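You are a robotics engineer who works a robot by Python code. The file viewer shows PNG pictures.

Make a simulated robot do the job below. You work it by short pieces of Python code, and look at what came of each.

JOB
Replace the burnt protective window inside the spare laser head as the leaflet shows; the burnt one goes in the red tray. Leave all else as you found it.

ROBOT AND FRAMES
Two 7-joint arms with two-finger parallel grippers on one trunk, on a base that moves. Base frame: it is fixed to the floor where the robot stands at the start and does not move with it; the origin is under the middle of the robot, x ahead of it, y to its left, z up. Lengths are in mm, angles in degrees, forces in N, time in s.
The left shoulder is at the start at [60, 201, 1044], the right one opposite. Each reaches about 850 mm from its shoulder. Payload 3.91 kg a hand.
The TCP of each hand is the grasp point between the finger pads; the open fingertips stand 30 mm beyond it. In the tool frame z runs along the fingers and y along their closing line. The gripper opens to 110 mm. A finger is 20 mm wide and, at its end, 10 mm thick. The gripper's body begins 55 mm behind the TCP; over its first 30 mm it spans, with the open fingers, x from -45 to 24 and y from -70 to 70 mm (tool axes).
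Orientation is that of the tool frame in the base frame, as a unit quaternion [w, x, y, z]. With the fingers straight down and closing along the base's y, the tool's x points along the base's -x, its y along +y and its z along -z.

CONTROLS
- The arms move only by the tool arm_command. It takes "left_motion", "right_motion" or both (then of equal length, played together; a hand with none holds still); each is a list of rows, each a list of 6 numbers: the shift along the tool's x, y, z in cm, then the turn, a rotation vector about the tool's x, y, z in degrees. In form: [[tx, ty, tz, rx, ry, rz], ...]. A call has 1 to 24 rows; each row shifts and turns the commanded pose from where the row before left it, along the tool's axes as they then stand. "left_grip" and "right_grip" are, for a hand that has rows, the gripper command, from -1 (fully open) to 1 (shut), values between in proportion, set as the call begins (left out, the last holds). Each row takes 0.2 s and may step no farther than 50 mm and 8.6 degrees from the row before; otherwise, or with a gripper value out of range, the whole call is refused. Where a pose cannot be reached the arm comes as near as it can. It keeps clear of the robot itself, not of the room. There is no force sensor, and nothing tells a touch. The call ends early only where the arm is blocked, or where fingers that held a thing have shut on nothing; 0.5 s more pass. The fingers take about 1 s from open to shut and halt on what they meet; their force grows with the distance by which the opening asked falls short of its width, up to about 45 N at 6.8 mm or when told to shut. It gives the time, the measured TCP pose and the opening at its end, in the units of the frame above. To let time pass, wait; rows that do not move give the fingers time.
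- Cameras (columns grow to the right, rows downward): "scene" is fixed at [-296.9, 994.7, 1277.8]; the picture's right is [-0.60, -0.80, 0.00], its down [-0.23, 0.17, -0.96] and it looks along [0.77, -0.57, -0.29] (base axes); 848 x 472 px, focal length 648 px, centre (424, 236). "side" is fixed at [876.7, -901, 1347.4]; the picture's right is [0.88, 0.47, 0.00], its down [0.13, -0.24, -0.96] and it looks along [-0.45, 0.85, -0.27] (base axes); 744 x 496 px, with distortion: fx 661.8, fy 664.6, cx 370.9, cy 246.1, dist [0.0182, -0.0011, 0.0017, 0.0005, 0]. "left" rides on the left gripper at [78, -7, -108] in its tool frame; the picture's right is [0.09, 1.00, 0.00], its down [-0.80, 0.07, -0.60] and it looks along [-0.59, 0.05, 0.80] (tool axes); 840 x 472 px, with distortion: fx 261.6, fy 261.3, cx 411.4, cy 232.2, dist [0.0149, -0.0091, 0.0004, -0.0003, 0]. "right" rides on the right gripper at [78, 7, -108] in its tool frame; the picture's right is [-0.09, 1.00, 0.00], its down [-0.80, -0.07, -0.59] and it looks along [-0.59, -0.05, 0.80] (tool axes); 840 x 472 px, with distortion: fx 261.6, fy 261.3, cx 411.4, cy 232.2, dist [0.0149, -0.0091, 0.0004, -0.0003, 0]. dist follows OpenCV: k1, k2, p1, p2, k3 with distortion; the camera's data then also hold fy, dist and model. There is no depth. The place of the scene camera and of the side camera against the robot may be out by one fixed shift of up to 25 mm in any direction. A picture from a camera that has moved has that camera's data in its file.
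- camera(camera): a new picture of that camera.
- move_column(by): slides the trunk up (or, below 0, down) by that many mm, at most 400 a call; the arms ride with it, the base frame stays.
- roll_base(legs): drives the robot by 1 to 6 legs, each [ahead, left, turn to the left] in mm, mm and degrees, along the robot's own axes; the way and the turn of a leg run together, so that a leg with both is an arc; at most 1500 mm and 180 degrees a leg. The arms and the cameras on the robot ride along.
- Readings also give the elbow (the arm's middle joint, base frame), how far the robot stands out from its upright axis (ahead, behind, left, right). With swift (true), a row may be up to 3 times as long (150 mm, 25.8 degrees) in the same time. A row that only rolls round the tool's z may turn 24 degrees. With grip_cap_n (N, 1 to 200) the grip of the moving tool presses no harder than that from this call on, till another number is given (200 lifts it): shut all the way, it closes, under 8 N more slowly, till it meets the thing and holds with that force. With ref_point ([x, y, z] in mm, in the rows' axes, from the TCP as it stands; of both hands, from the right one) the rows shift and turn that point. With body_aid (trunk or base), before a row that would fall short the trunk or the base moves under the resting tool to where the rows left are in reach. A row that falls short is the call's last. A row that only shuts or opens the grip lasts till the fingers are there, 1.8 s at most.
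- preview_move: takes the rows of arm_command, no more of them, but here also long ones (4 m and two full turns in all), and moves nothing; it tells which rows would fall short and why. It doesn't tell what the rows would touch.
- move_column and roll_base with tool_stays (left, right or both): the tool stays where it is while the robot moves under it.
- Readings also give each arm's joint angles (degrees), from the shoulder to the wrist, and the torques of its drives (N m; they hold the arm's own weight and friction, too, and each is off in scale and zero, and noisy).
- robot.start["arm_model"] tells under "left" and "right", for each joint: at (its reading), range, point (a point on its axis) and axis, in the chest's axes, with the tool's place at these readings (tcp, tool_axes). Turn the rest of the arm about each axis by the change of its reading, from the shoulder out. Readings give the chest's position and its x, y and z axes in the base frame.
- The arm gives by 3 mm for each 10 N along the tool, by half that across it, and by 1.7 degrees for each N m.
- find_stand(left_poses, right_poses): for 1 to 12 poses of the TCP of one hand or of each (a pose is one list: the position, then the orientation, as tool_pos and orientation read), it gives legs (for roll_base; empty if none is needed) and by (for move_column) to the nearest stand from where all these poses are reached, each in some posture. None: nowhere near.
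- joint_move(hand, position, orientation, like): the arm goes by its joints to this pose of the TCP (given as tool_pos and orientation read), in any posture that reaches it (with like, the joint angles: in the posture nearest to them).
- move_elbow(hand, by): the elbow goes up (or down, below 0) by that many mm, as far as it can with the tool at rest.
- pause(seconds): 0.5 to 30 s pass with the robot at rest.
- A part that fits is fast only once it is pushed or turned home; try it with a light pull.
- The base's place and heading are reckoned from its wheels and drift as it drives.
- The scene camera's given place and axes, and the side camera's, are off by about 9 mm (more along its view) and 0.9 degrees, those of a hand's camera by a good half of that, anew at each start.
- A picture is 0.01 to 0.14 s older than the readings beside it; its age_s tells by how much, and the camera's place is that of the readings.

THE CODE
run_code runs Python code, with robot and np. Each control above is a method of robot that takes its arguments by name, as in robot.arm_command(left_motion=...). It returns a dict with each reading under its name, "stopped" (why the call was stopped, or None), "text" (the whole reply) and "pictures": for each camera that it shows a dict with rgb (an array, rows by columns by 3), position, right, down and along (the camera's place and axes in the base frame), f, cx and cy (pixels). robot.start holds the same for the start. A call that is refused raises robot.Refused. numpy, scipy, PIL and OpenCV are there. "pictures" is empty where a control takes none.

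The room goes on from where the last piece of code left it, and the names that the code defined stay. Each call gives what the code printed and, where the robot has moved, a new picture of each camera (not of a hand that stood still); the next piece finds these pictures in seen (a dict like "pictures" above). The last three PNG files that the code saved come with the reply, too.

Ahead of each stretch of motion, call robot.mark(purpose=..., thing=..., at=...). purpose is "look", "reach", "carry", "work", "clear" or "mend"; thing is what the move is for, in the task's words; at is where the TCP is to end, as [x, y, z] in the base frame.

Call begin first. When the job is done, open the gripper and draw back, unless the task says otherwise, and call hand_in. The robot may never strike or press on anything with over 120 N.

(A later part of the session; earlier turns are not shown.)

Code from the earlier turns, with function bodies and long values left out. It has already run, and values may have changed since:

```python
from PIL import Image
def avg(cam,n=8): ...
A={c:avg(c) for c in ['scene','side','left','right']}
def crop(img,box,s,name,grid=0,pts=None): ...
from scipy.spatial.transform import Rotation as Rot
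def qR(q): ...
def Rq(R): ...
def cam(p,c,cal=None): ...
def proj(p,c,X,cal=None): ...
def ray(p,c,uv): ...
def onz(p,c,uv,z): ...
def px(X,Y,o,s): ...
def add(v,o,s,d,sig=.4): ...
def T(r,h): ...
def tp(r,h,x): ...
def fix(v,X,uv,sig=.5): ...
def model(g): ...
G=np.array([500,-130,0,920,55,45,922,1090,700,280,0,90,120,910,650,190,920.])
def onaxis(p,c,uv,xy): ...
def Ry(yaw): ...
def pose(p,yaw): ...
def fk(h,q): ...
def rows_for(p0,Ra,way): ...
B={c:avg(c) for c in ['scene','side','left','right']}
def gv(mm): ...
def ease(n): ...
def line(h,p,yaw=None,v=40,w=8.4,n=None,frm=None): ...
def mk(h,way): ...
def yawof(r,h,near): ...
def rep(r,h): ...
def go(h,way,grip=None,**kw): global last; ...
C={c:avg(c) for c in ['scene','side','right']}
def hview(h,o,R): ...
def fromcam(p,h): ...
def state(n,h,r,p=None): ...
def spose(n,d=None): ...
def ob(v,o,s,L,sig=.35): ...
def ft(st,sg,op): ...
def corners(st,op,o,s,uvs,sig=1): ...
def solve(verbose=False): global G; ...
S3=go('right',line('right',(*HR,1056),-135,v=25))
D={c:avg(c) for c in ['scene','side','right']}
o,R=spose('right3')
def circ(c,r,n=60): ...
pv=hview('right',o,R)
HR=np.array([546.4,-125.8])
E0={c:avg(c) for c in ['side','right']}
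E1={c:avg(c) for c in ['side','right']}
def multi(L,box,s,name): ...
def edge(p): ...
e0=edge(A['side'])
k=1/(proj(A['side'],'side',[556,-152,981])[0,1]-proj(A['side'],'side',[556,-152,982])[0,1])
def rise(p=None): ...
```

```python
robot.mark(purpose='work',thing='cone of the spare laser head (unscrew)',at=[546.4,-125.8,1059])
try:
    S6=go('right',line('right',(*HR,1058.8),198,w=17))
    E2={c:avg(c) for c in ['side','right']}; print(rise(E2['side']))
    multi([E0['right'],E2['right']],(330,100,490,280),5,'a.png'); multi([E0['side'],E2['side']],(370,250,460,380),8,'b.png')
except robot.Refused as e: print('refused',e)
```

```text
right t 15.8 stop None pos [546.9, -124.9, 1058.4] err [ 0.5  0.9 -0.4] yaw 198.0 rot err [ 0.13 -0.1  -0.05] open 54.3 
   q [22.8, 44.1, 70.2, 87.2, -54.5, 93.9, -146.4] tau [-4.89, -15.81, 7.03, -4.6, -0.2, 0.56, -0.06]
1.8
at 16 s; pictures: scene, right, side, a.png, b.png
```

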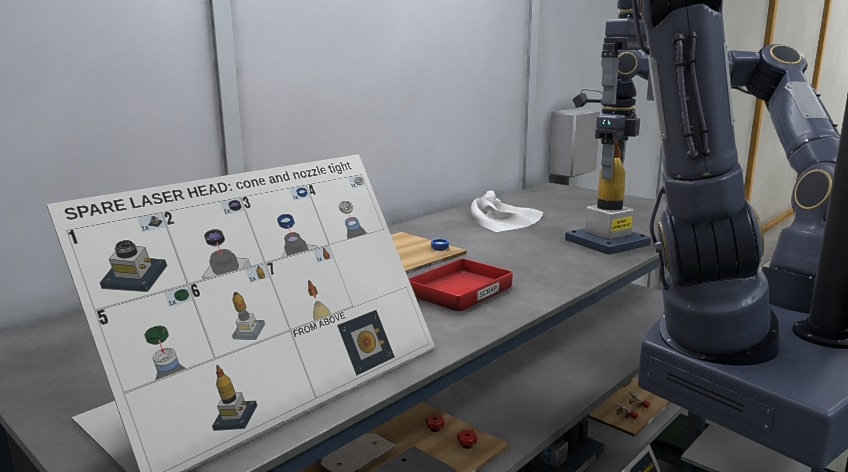

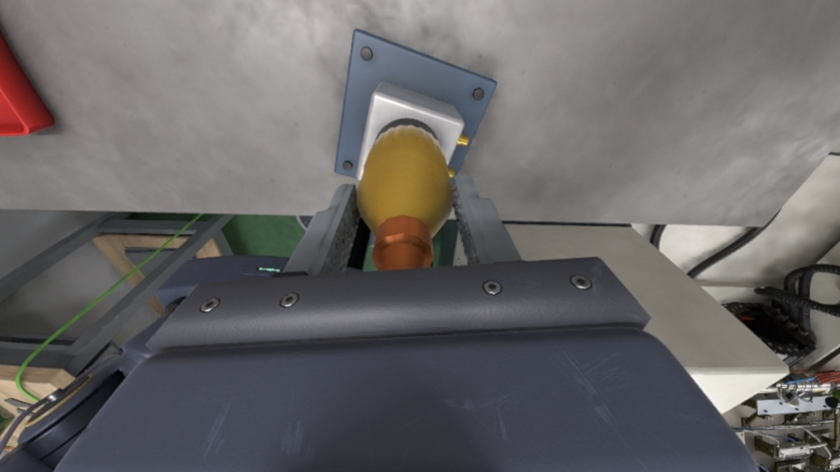

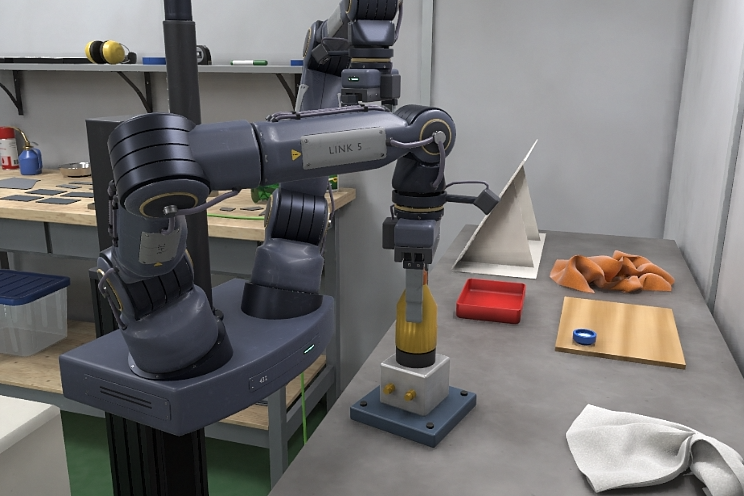

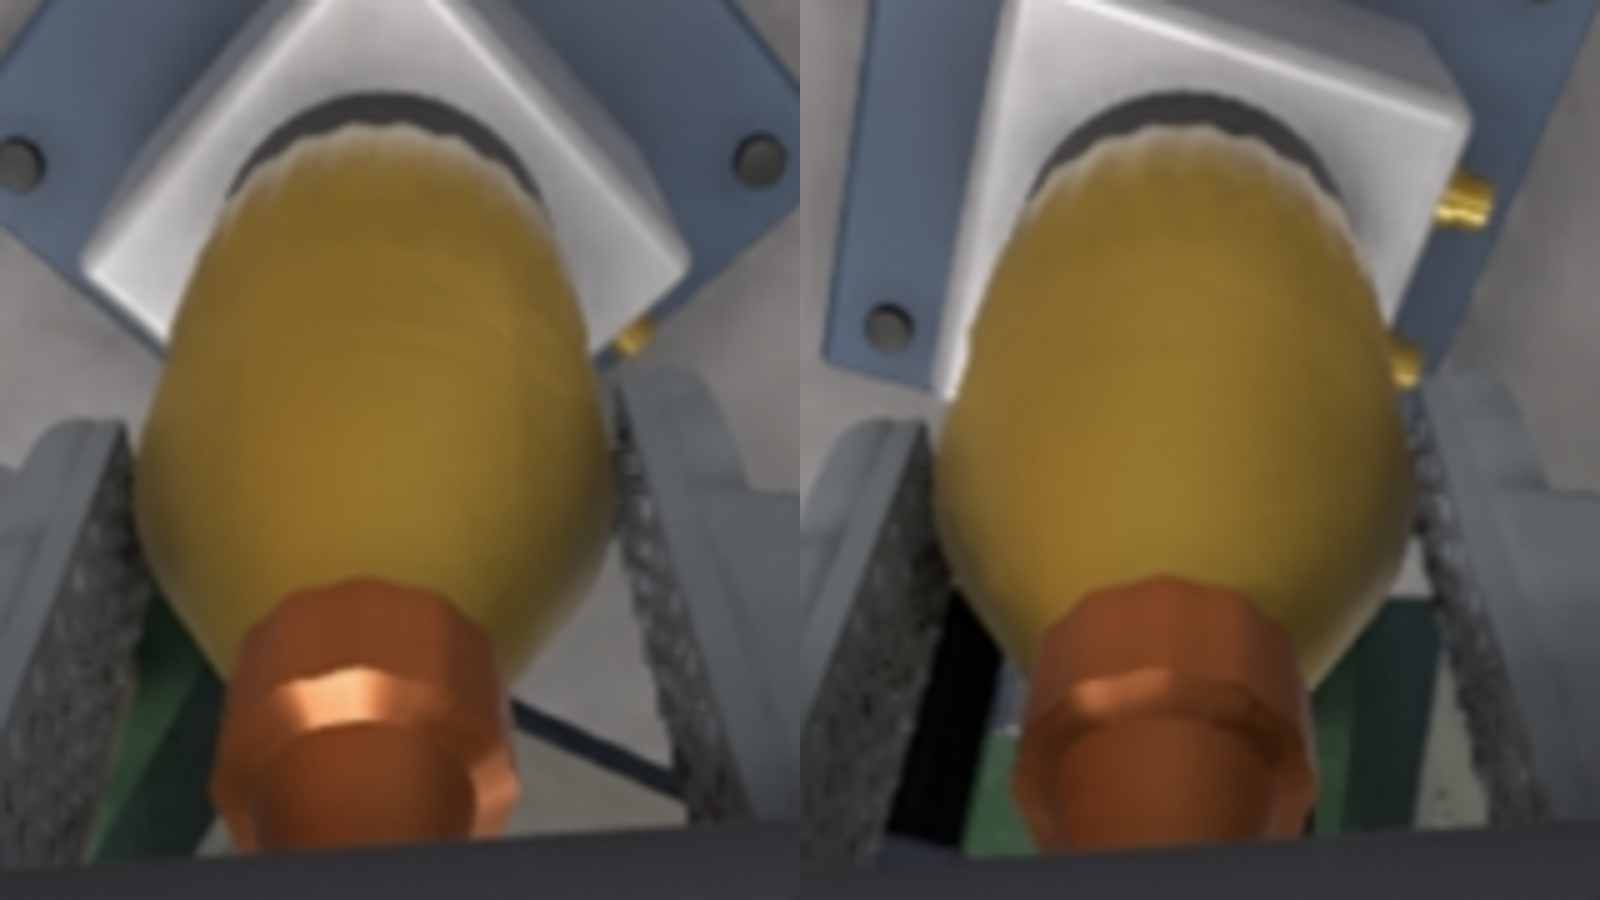

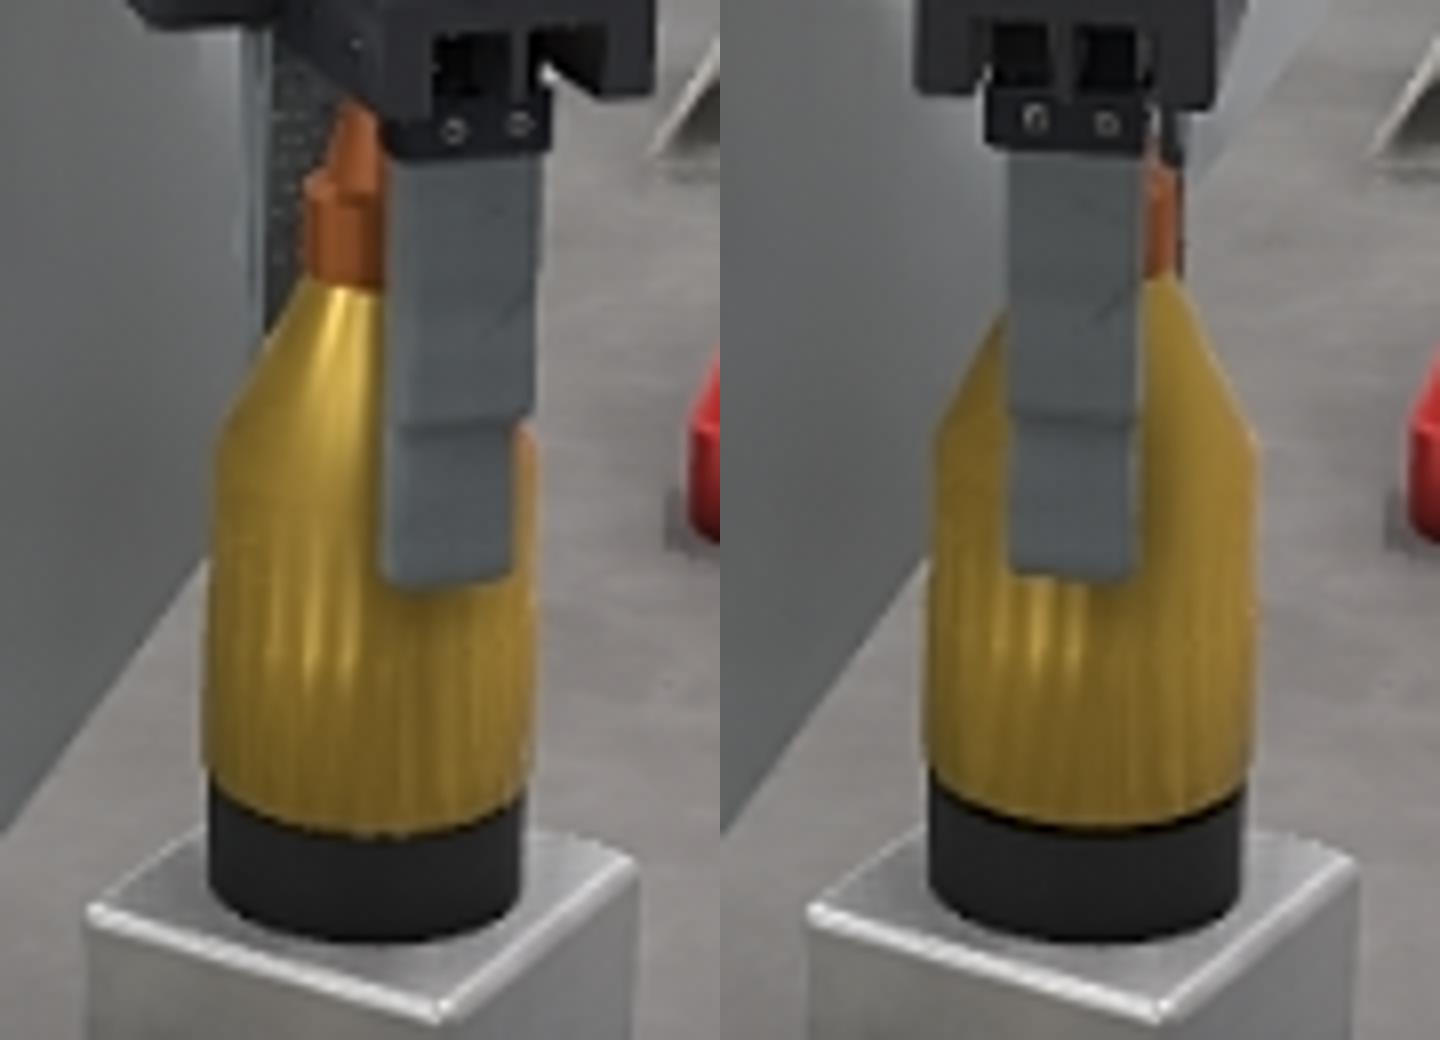

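```python
robot.mark(purpose='reach',thing='cone of the spare laser head (new grip for the next stroke)',at=[546.4,-125.8,1056.7])
go('right',[(np.array([*HR,1057]),198)],grip=gv(68))
go('right',line('right',(*HR,1056.7),-132,w=23.5))
go('right',[(np.array([*HR,1056.7]),-132)],grip=1)
E3={c:avg(c) for c in ['side','right']}; print(rise(E3['side']))
multi([E0['right'],E3['right']],(330,100,490,280),5,'a.png')
```

```text
right t 16.4 stop None pos [546.1, -126.5, 1057.4] err [-0.3 -0.7  0.4] yaw 198 rot err [ 0.13 -0.1  -0.28] open 68.3 
   q [22.8, 44.0, 70.2, 87.1, -54.4, 94.0, -146.2] tau [-4.67, -13.95, 5.57, -3.27, -0.01, -0.01, -0.04]
right t 20.2 stop None pos [546.5, -126.9, 1059.6] err [ 0.1 -1.1  2.9] yaw -132.0 rot err [-0.05  0.1  -0.35] open 68.3 
   q [-14.2, 26.4, 7.5, 86.7, -22.7, 75.9, 160.8] tau [-4.2, -10.83, 2.56, -5.4, 0.08, -0.04, -0.06]
right t 21.2 stop None pos [547.9, -126.5, 1058.8] err [ 1.5 -0.7  2.1] yaw -132 rot err [ 0.06  0.15 -0.46] open 54.4 
   q [-14.3, 26.4, 7.5, 86.6, -22.6, 76.0, 160.8] tau [-4.14, -11.91, 2.23, -5.04, 0.0, 0.24, 0.0]
1.83
at 21 s; pictures: scene, right, side, a.png
```

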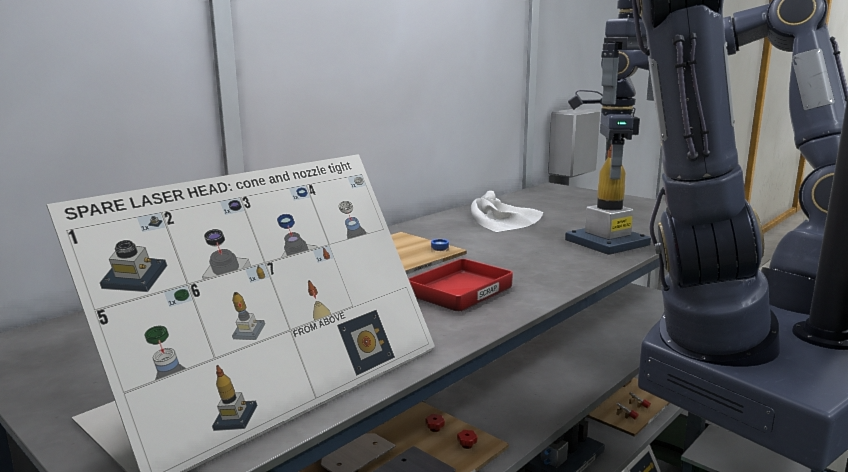

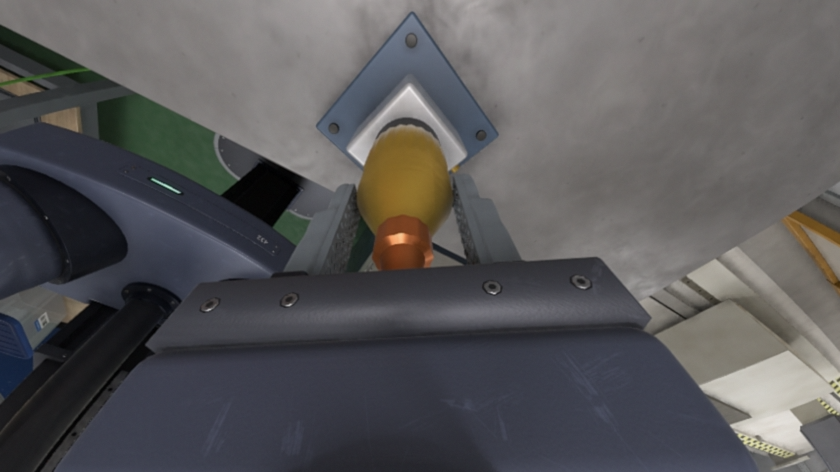

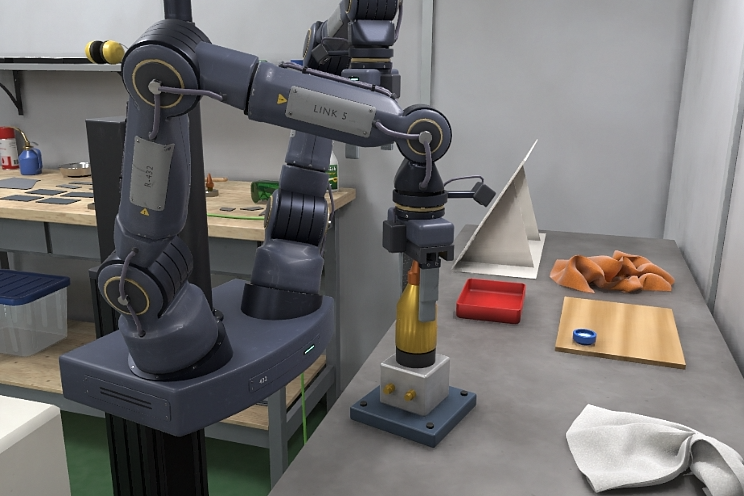

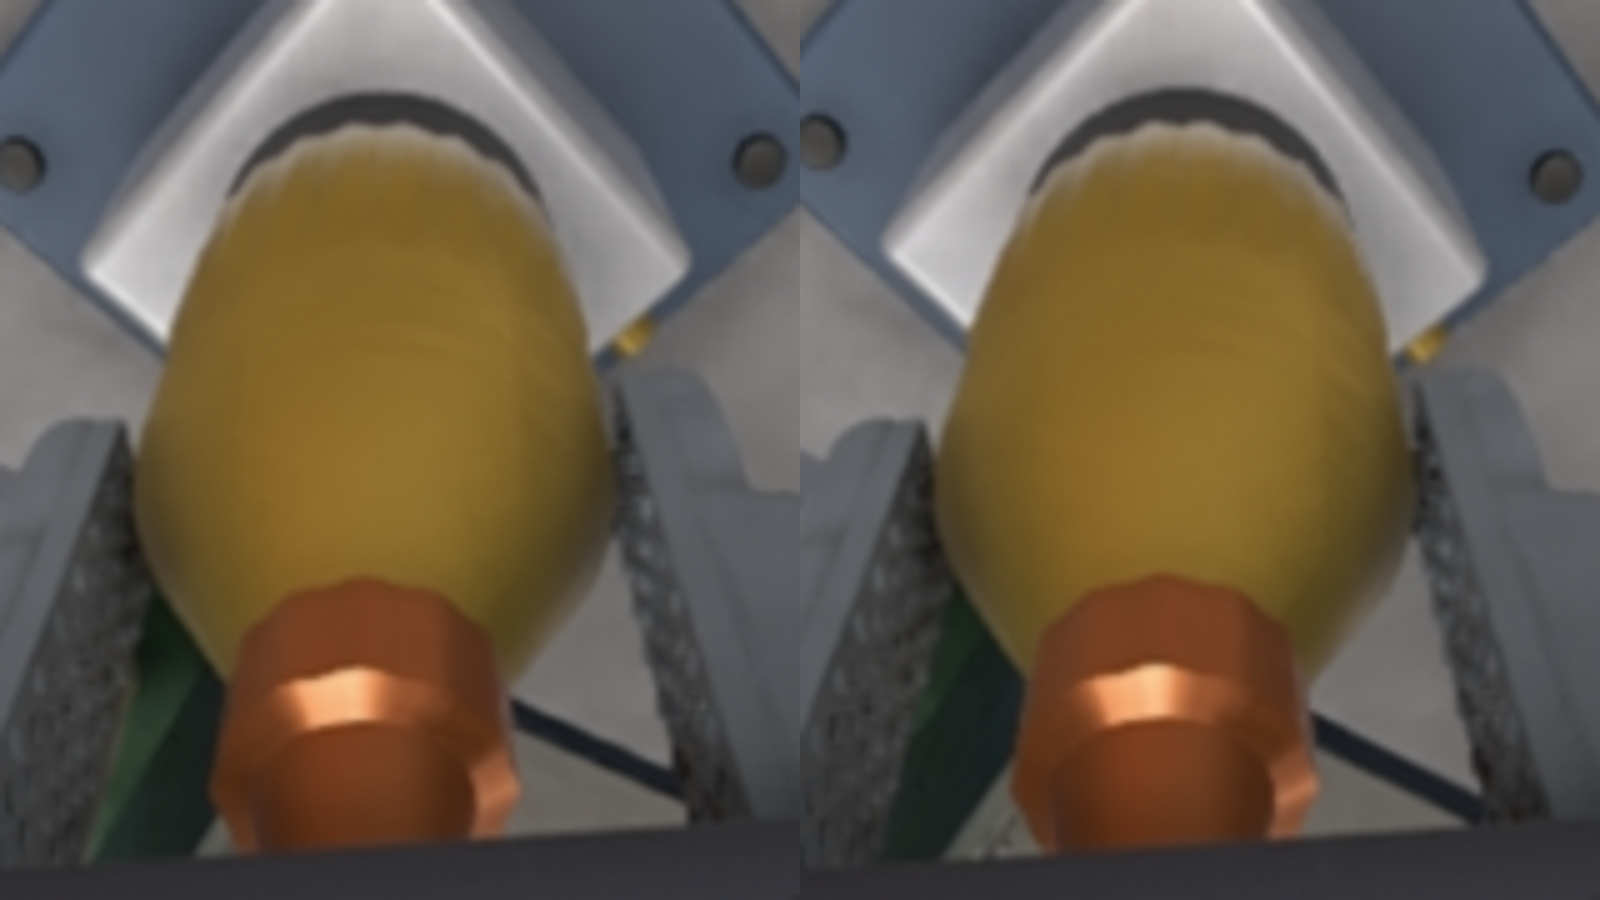

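```python
robot.mark(purpose='work',thing='cone of the spare laser head (unscrew)',at=[546.4,-125.8,1060.5])
for yaw in (-22,88,198):
    th=333+yaw+132; z=1056.7+(yaw+132)/360*2+2
    go('right',line('right',(*HR,z),yaw,w=20)); rs=rise(); print('turned',th,'rise',rs,'thread would give',round(th/180,2))
    if rs>th/180+.8: break
E4={c:avg(c) for c in ['side','right']}
multi([E0['right'],E4['right']],(330,100,490,280),5,'a.png'); multi([E0['side'],E4['side']],(370,250,460,380),8,'b.png')
```

```text
right t 23.2 stop None pos [547.4, -126.4, 1059.3] err [ 1.   -0.6  -0.01] yaw -22.0 rot err [-0.25 -0.07 -0.15] open 54.4 
   q [0.0, 28.4, 28.3, 86.9, -31.8, 79.3, 57.9] tau [-4.5, -13.89, 4.08, -5.69, -0.04, 0.22, -0.05]
turned 443 rise 2.34 thread would give 2.46
right t 25.1 stop None pos [547.6, -126.4, 1060.5] err [ 1.2  -0.6   0.58] yaw 88.0 rot err [-0.16 -0.16 -0.35] open 54.4 
   q [13.5, 33.9, 50.0, 87.1, -42.3, 84.9, -44.3] tau [-5.24, -15.93, 5.96, -5.79, -0.05, 0.11, -0.06]
turned 553 rise 2.91 thread would give 3.07
right t 27.0 stop None pos [547.9, -126.3, 1060.9] err [ 1.5  -0.5   0.37] yaw 198.0 rot err [ 0.24 -0.08 -0.17] open 54.4 
   q [22.4, 43.5, 69.8, 86.7, -53.8, 94.1, -146.7] tau [-4.88, -16.07, 7.16, -5.04, -0.28, 0.51, -0.04]
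turned 663 rise 3.42 thread would give 3.68
at 27 s; pictures: scene, right, side, a.png, b.png
```

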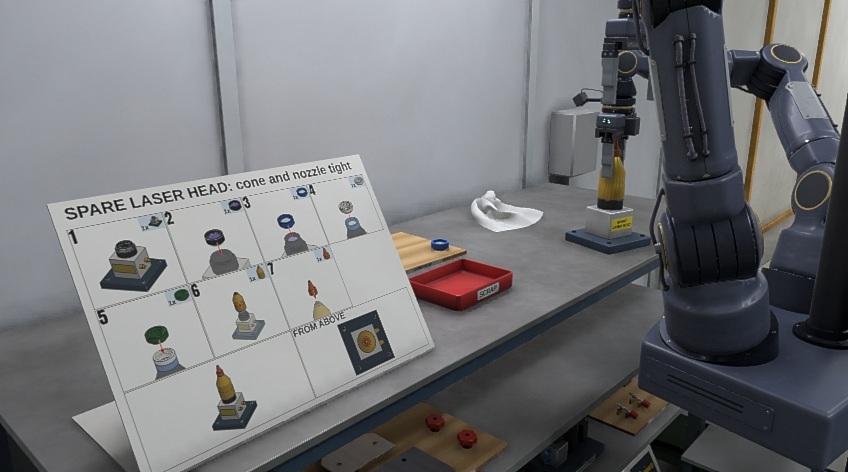

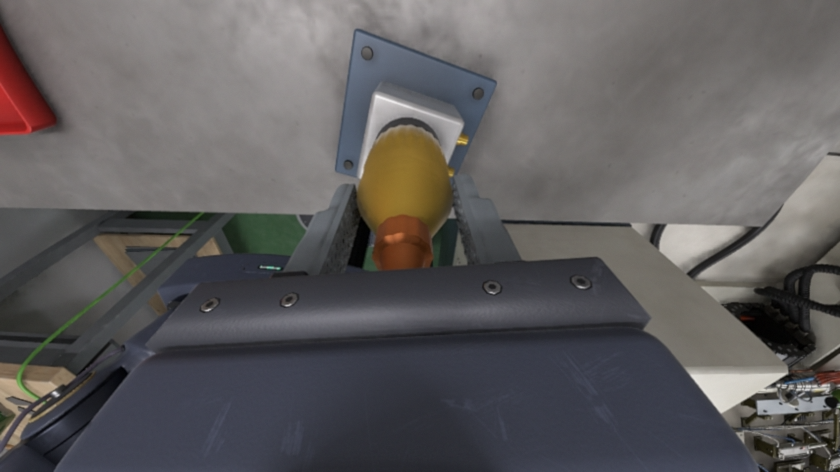

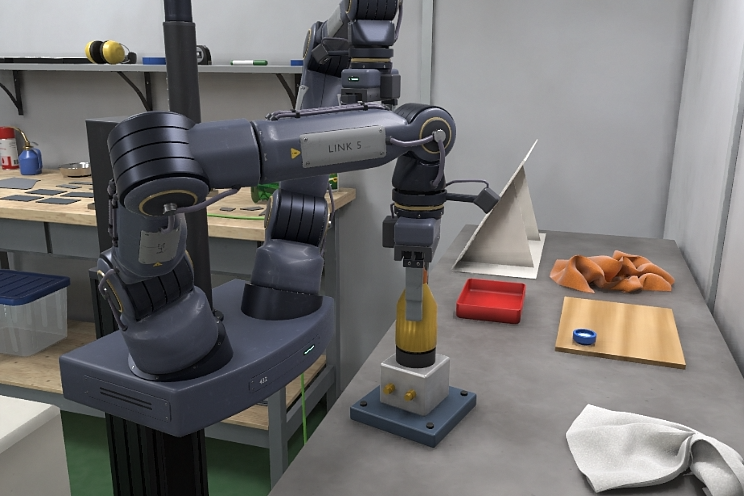

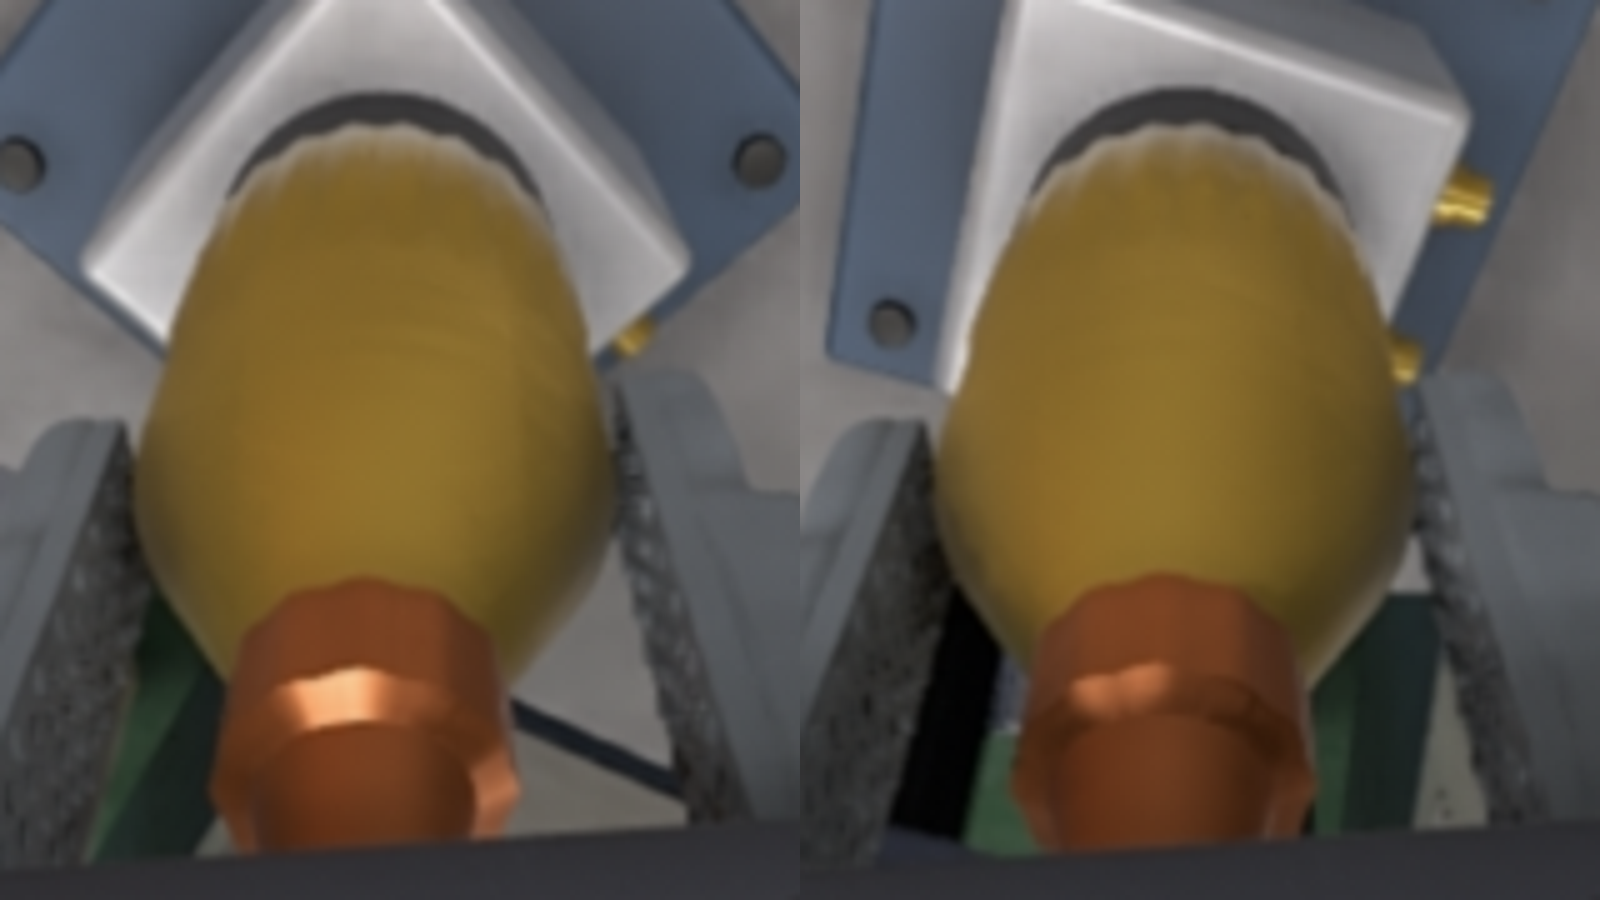

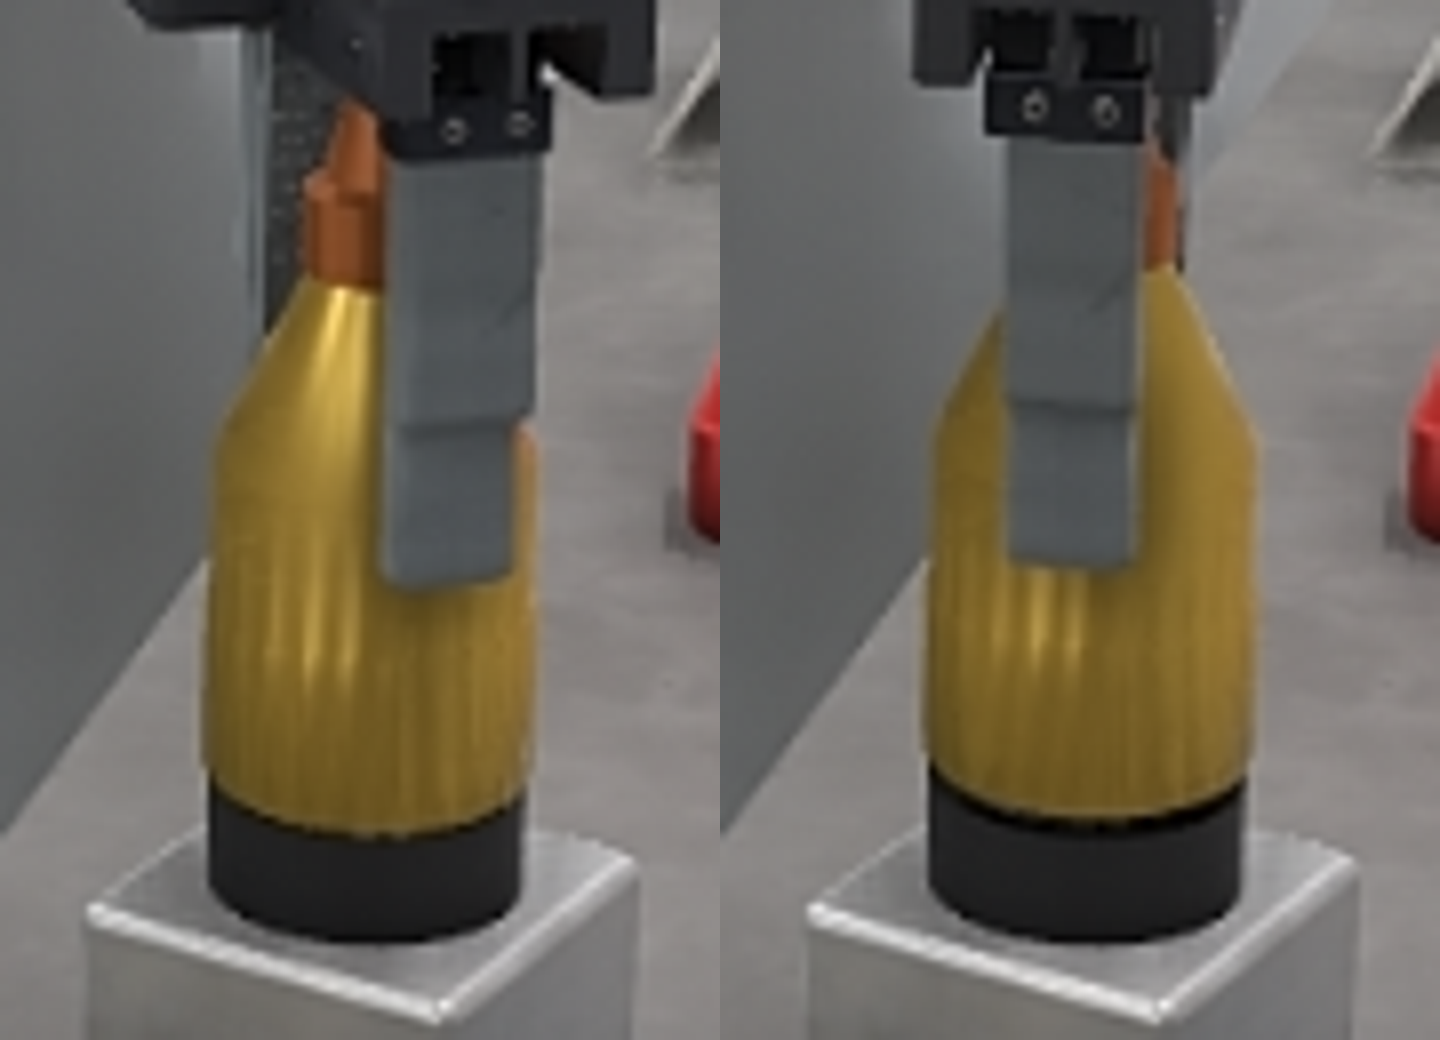

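```python
robot.mark(purpose='reach',thing='cone of the spare laser head (new grip for the next stroke)',at=[546.4,-125.8,1058])
go('right',[(np.array([*HR,1058.6]),198)],grip=gv(68))
go('right',line('right',(*HR,1058.0),-132,w=23.5))
go('right',[(np.array([*HR,1058.0]),-132)],grip=1)
print(rise())
robot.mark(purpose='work',thing='cone of the spare laser head (unscrew)',at=[546.4,-125.8,1062])
for yaw in (-22,88,198):
    th=663+yaw+132; z=1058+(yaw+132)/360*1.8+2.8
    go('right',line('right',(*HR,z),yaw,w=20)); rs=rise(); ex=3.42+(th-663)/360*1.8; print('turned',th,'rise',rs,'thread would give',round(ex,2))
    if rs>ex+.7: break
E5={c:avg(c) for c in ['side','right']}
multi([E0['right'],E5['right']],(330,100,490,280),5,'a.png'); multi([E0['side'],E5['side']],(370,250,460,380),8,'b.png')
```

```text
right t 27.9 stop None pos [547.4, -126.4, 1061.0] err [ 1.  -0.6  2.4] yaw 198 rot err [ 0.23  0.04 -0.05] open 68.4 
   q [22.4, 43.5, 69.7, 86.6, -53.8, 94.1, -146.9] tau [-5.07, -13.02, 5.04, -3.48, 0.03, -0.12, 0.0]
right t 31.5 stop None pos [547.2, -125.5, 1061.2] err [0.8 0.3 3.2] yaw -132.0 rot err [ 0.36  0.04 -0.71] open 68.4 
   q [-13.9, 26.2, 7.9, 86.5, -22.6, 76.0, 161.0] tau [-4.68, -11.19, 2.81, -4.99, -0.09, -0.07, -0.03]
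right t 32.9 stop None pos [547.6, -126.8, 1060.7] err [ 1.2 -1.   2.7] yaw -132 rot err [ 0.06  0.15 -0.35] open 54.3 
   q [-14.0, 26.4, 7.9, 86.4, -22.7, 76.3, 160.9] tau [-5.22, -11.35, 2.8, -5.7, -0.02, -0.48, 0.05]
3.52
right t 34.9 stop None pos [547.8, -126.6, 1061.2] err [ 1.4  -0.8  -0.15] yaw -22.0 rot err [-0.2   0.16 -0.37] open 54.3 
   q [0.1, 28.3, 28.5, 86.5, -31.6, 79.8, 57.9] tau [-4.72, -15.45, 4.05, -6.23, -0.14, 0.44, -0.07]
turned 773 rise 3.99 thread would give 3.97
right t 36.8 stop None pos [547.6, -125.3, 1062.1] err [1.2 0.5 0.2] yaw 88.0 rot err [-0.   -0.16 -0.27] open 54.3 
   q [13.3, 33.8, 49.9, 86.7, -42.0, 85.1, -44.4] tau [-5.44, -15.07, 6.27, -6.47, -0.17, -0.12, -0.07]
turned 883 rise 4.86 thread would give 4.52
right t 38.8 stop None pos [547.6, -125.6, 1062.6] err [1.2  0.2  0.15] yaw 198.0 rot err [ 0.06  0.36 -0.17] open 54.3 
   q [22.1, 43.7, 69.7, 86.2, -53.8, 94.7, -146.7] tau [-6.8, -15.9, 7.1, -5.27, -0.37, -0.38, -0.07]
turned 993 rise 5.09 thread would give 5.07
at 39 s; pictures: scene, side, a.png, b.png
```

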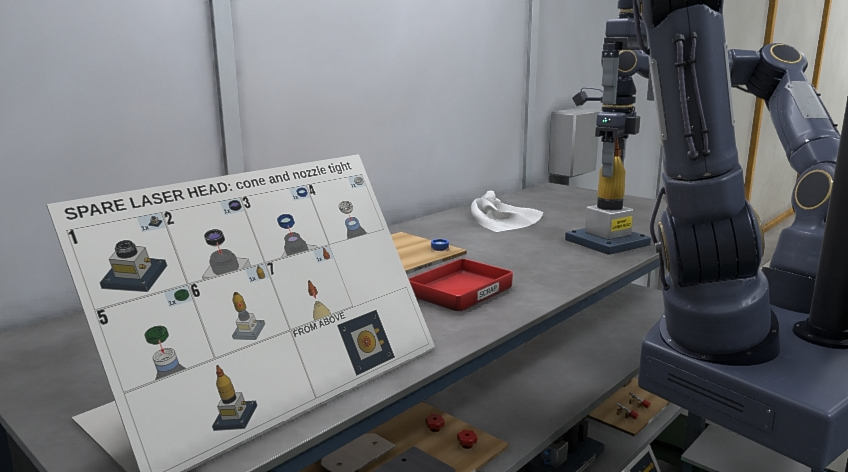

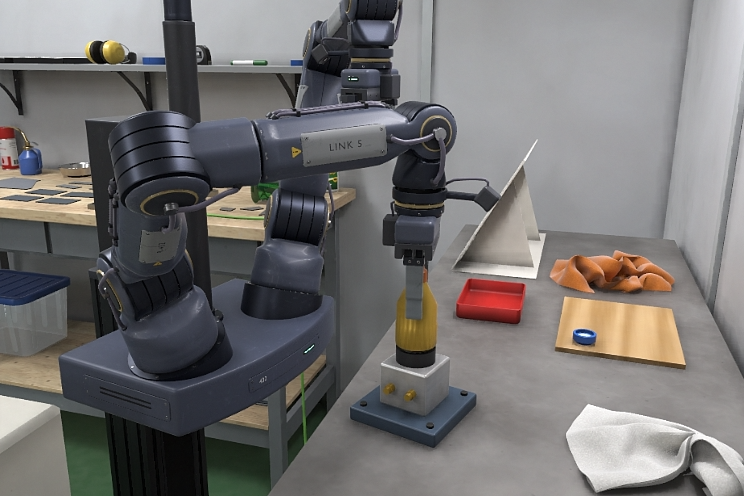

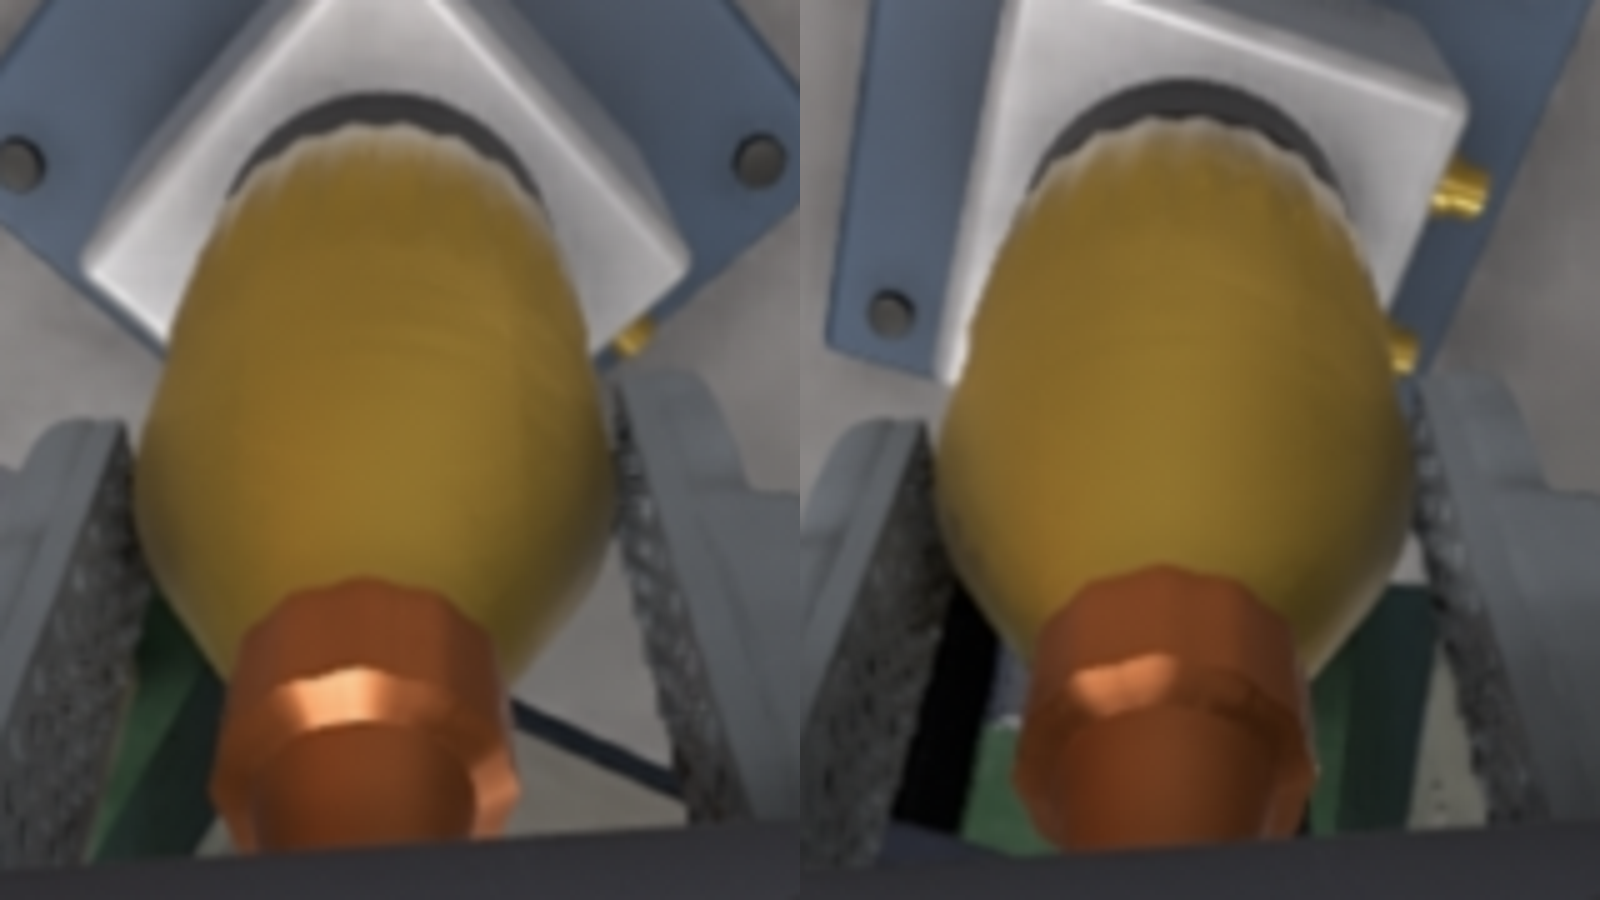

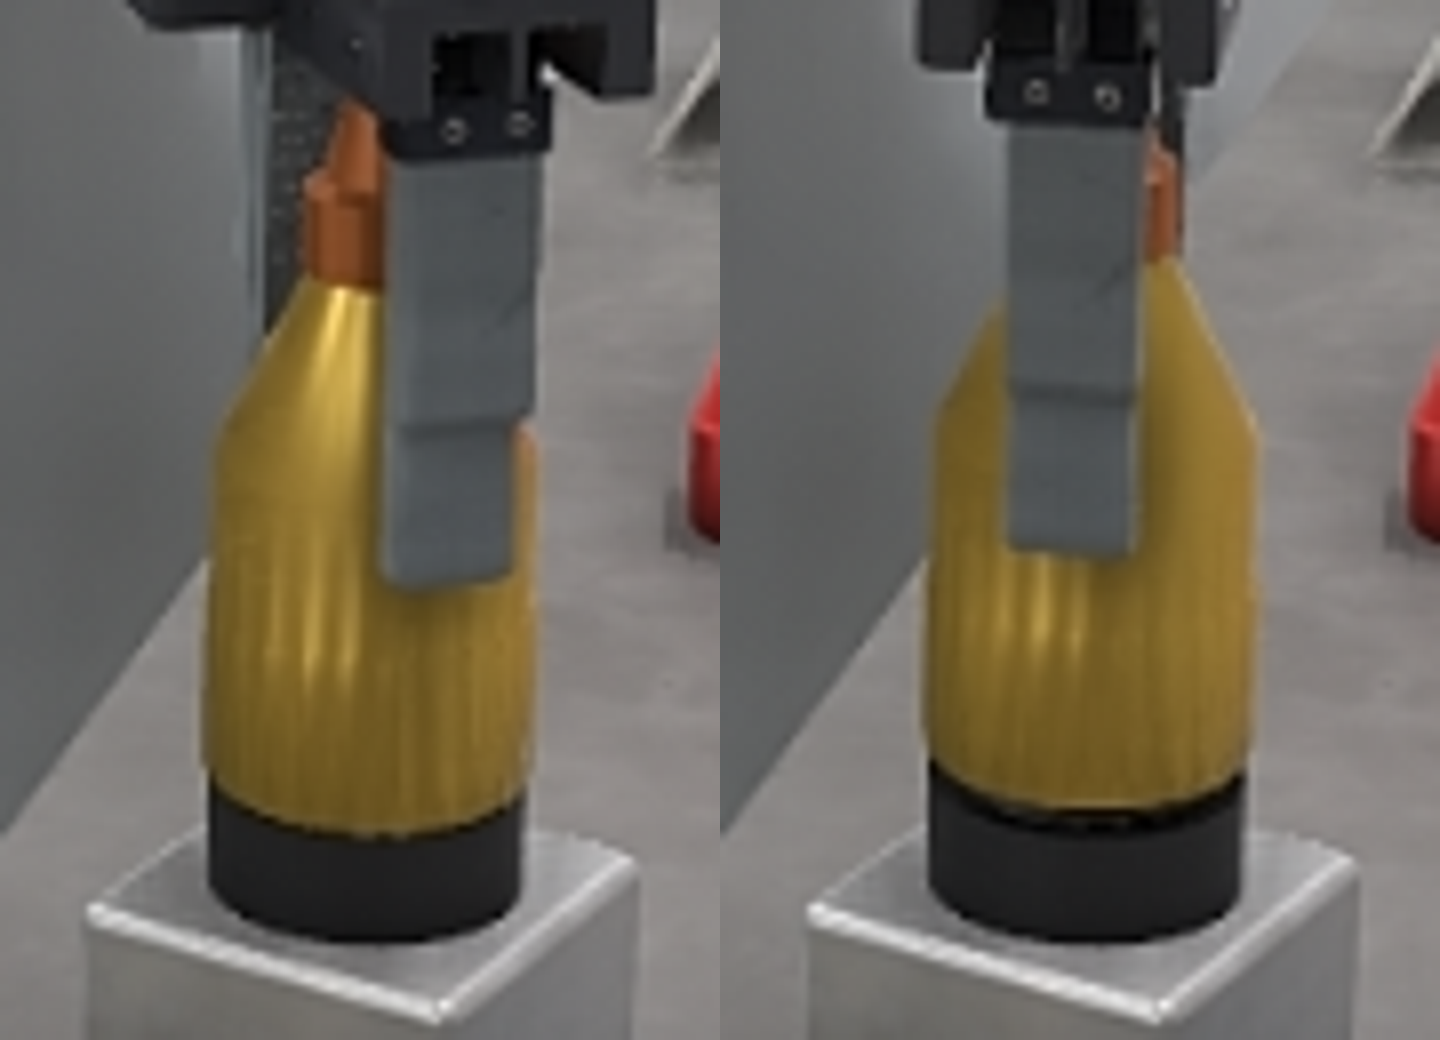

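```python
for p in (A['side'],E0['side'],E1['side'],E2['side'],E3['side'],E4['side'],E5['side']):
    g=p['rgb'].astype(float); 
    print(np.median(g[345:359,406:425,0],1).round(0), rise(p))
# shoulders, same hand yaw in E2, E4, E5
from scipy.ndimage import shift as ndshift
from scipy.optimize import minimize
def dshift(a,b,box):
    a=a.astype(float);b=b.astype(float); x0,y0,x1,y1=box; m=8
    A_=a[y0-m:y1+m,x0-m:x1+m]
    f=lambda d:np.mean((ndshift(A_,(d,0,0),order=3)[m:-m,m:-m]-b[y0:y1,x0:x1])**2)
    ds=np.arange(-5,2,.05); return ds[np.argmin([f(d) for d in ds])]
for b in (E4,E5): print([-dshift(E2['side']['rgb'],b['side']['rgb'],bx)*1.38 for bx in ((396,289,404,303),(426,285,437,302),(424,268,430,288),(406,300,422,326))])
```

```text
[113. 111. 110. 109. 108. 108. 107. 106.  89.  41.  34.  34.  33.  33.] 0.0
[110. 109. 108. 107. 106. 106. 105. 105.  86.  41.  34.  33.  33.  33.] 0.01
[112. 110. 109. 109. 108. 106. 106. 108.  74.  28.  35.  34.  34.  34.] 0.78
[109. 109. 107. 107. 106. 106. 107. 100.  23.  22.  34.  33.  33.  33.] 1.8
[109. 108. 107. 106. 106. 104. 106.  99.  24.  22.  34.  33.  33.  33.] 1.83
[109. 108. 107. 106. 106. 106. 107.  29.  12.  20.  34.  33.  33.  33.] 3.44
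[108. 108. 108. 108. 109. 106.  32.  24.   7.  20.  35.  34.  34.  34.] 5.08
[np.float64(1.0350000000000208), np.float64(1.1040000000000205), np.float64(1.1040000000000205), np.float64(1.9320000000000175)]
[np.float64(2.070000000000017), np.float64(2.7600000000000144), np.float64(2.898000000000014), np.float64(4.0710000000000095)]
at 39 s; pictures: none, as the robot has not moved
```

```python
robot.mark(purpose='reach',thing='cone of the spare laser head (new grip for the next stroke)',at=[547,-126,1061.5])
go('right',[(np.array([*HR,1059.5]),198)],grip=gv(68)); print('let go',rise())
go('right',line('right',(*HR,1058.7),-132,w=23.5))
go('right',[(np.array([*HR,1058.7]),-132)],grip=1)
E6={c:avg(c) for c in ['side','right']}; r0=rise(E6['side']); print(r0)
robot.mark(purpose='work',thing='cone of the spare laser head (unscrew)',at=[547,-126,1065])
go('right',line('right',(*HR,1062.5),-12,w=20))
E7={c:avg(c) for c in ['side','right']}; print(rise(E7['side']))
multi([E0['right'],E6['right'],E7['right']],(340,100,470,280),4,'a.png'); multi([E6['side'],E7['side']],(370,250,460,380),8,'b.png')
```

```text
right t 39.6 stop None pos [547.8, -125.4, 1061.8] err [1.4 0.4 2.3] yaw 198 rot err [ 0.08  0.24 -0.05] open 68.2 
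   q [22.2, 43.7, 69.7, 86.4, -53.9, 94.4, -146.7] tau [-4.94, -14.22, 5.57, -2.87, -0.02, -0.15, 0.01]
let go 5.27
right t 43.3 stop None pos [547.6, -126.1, 1059.4] err [ 1.2 -0.3  0.7] yaw -132.0 rot err [ 0.1   0.05 -0.2 ] open 68.2 
   q [-13.4, 26.4, 8.9, 86.6, -23.2, 76.2, 161.2] tau [-4.25, -10.94, 2.56, -5.18, -0.01, -0.1, -0.04]
right t 44.5 stop None pos [547.9, -126.0, 1059.0] err [ 1.5 -0.2  0.3] yaw -132 rot err [ 0.16  0.2  -0.35] open 54.1 
   q [-13.4, 26.5, 8.8, 86.5, -23.1, 76.3, 161.3] tau [-4.61, -12.18, 2.29, -5.01, -0.06, 0.21, 0.0]
5.29
right t 46.6 stop None pos [545.8, -125.5, 1064.5] err [-0.6  0.3  2. ] yaw -12.0 rot err [ 0.02  0.23 -0.06] open 54.1 
   q [0.7, 28.5, 29.6, 86.2, -31.9, 80.3, 47.7] tau [-5.41, -13.16, 3.62, -5.91, -0.06, 0.04, 0.02]
8.97
at 47 s; pictures: scene, right, side, a.png, b.png
```

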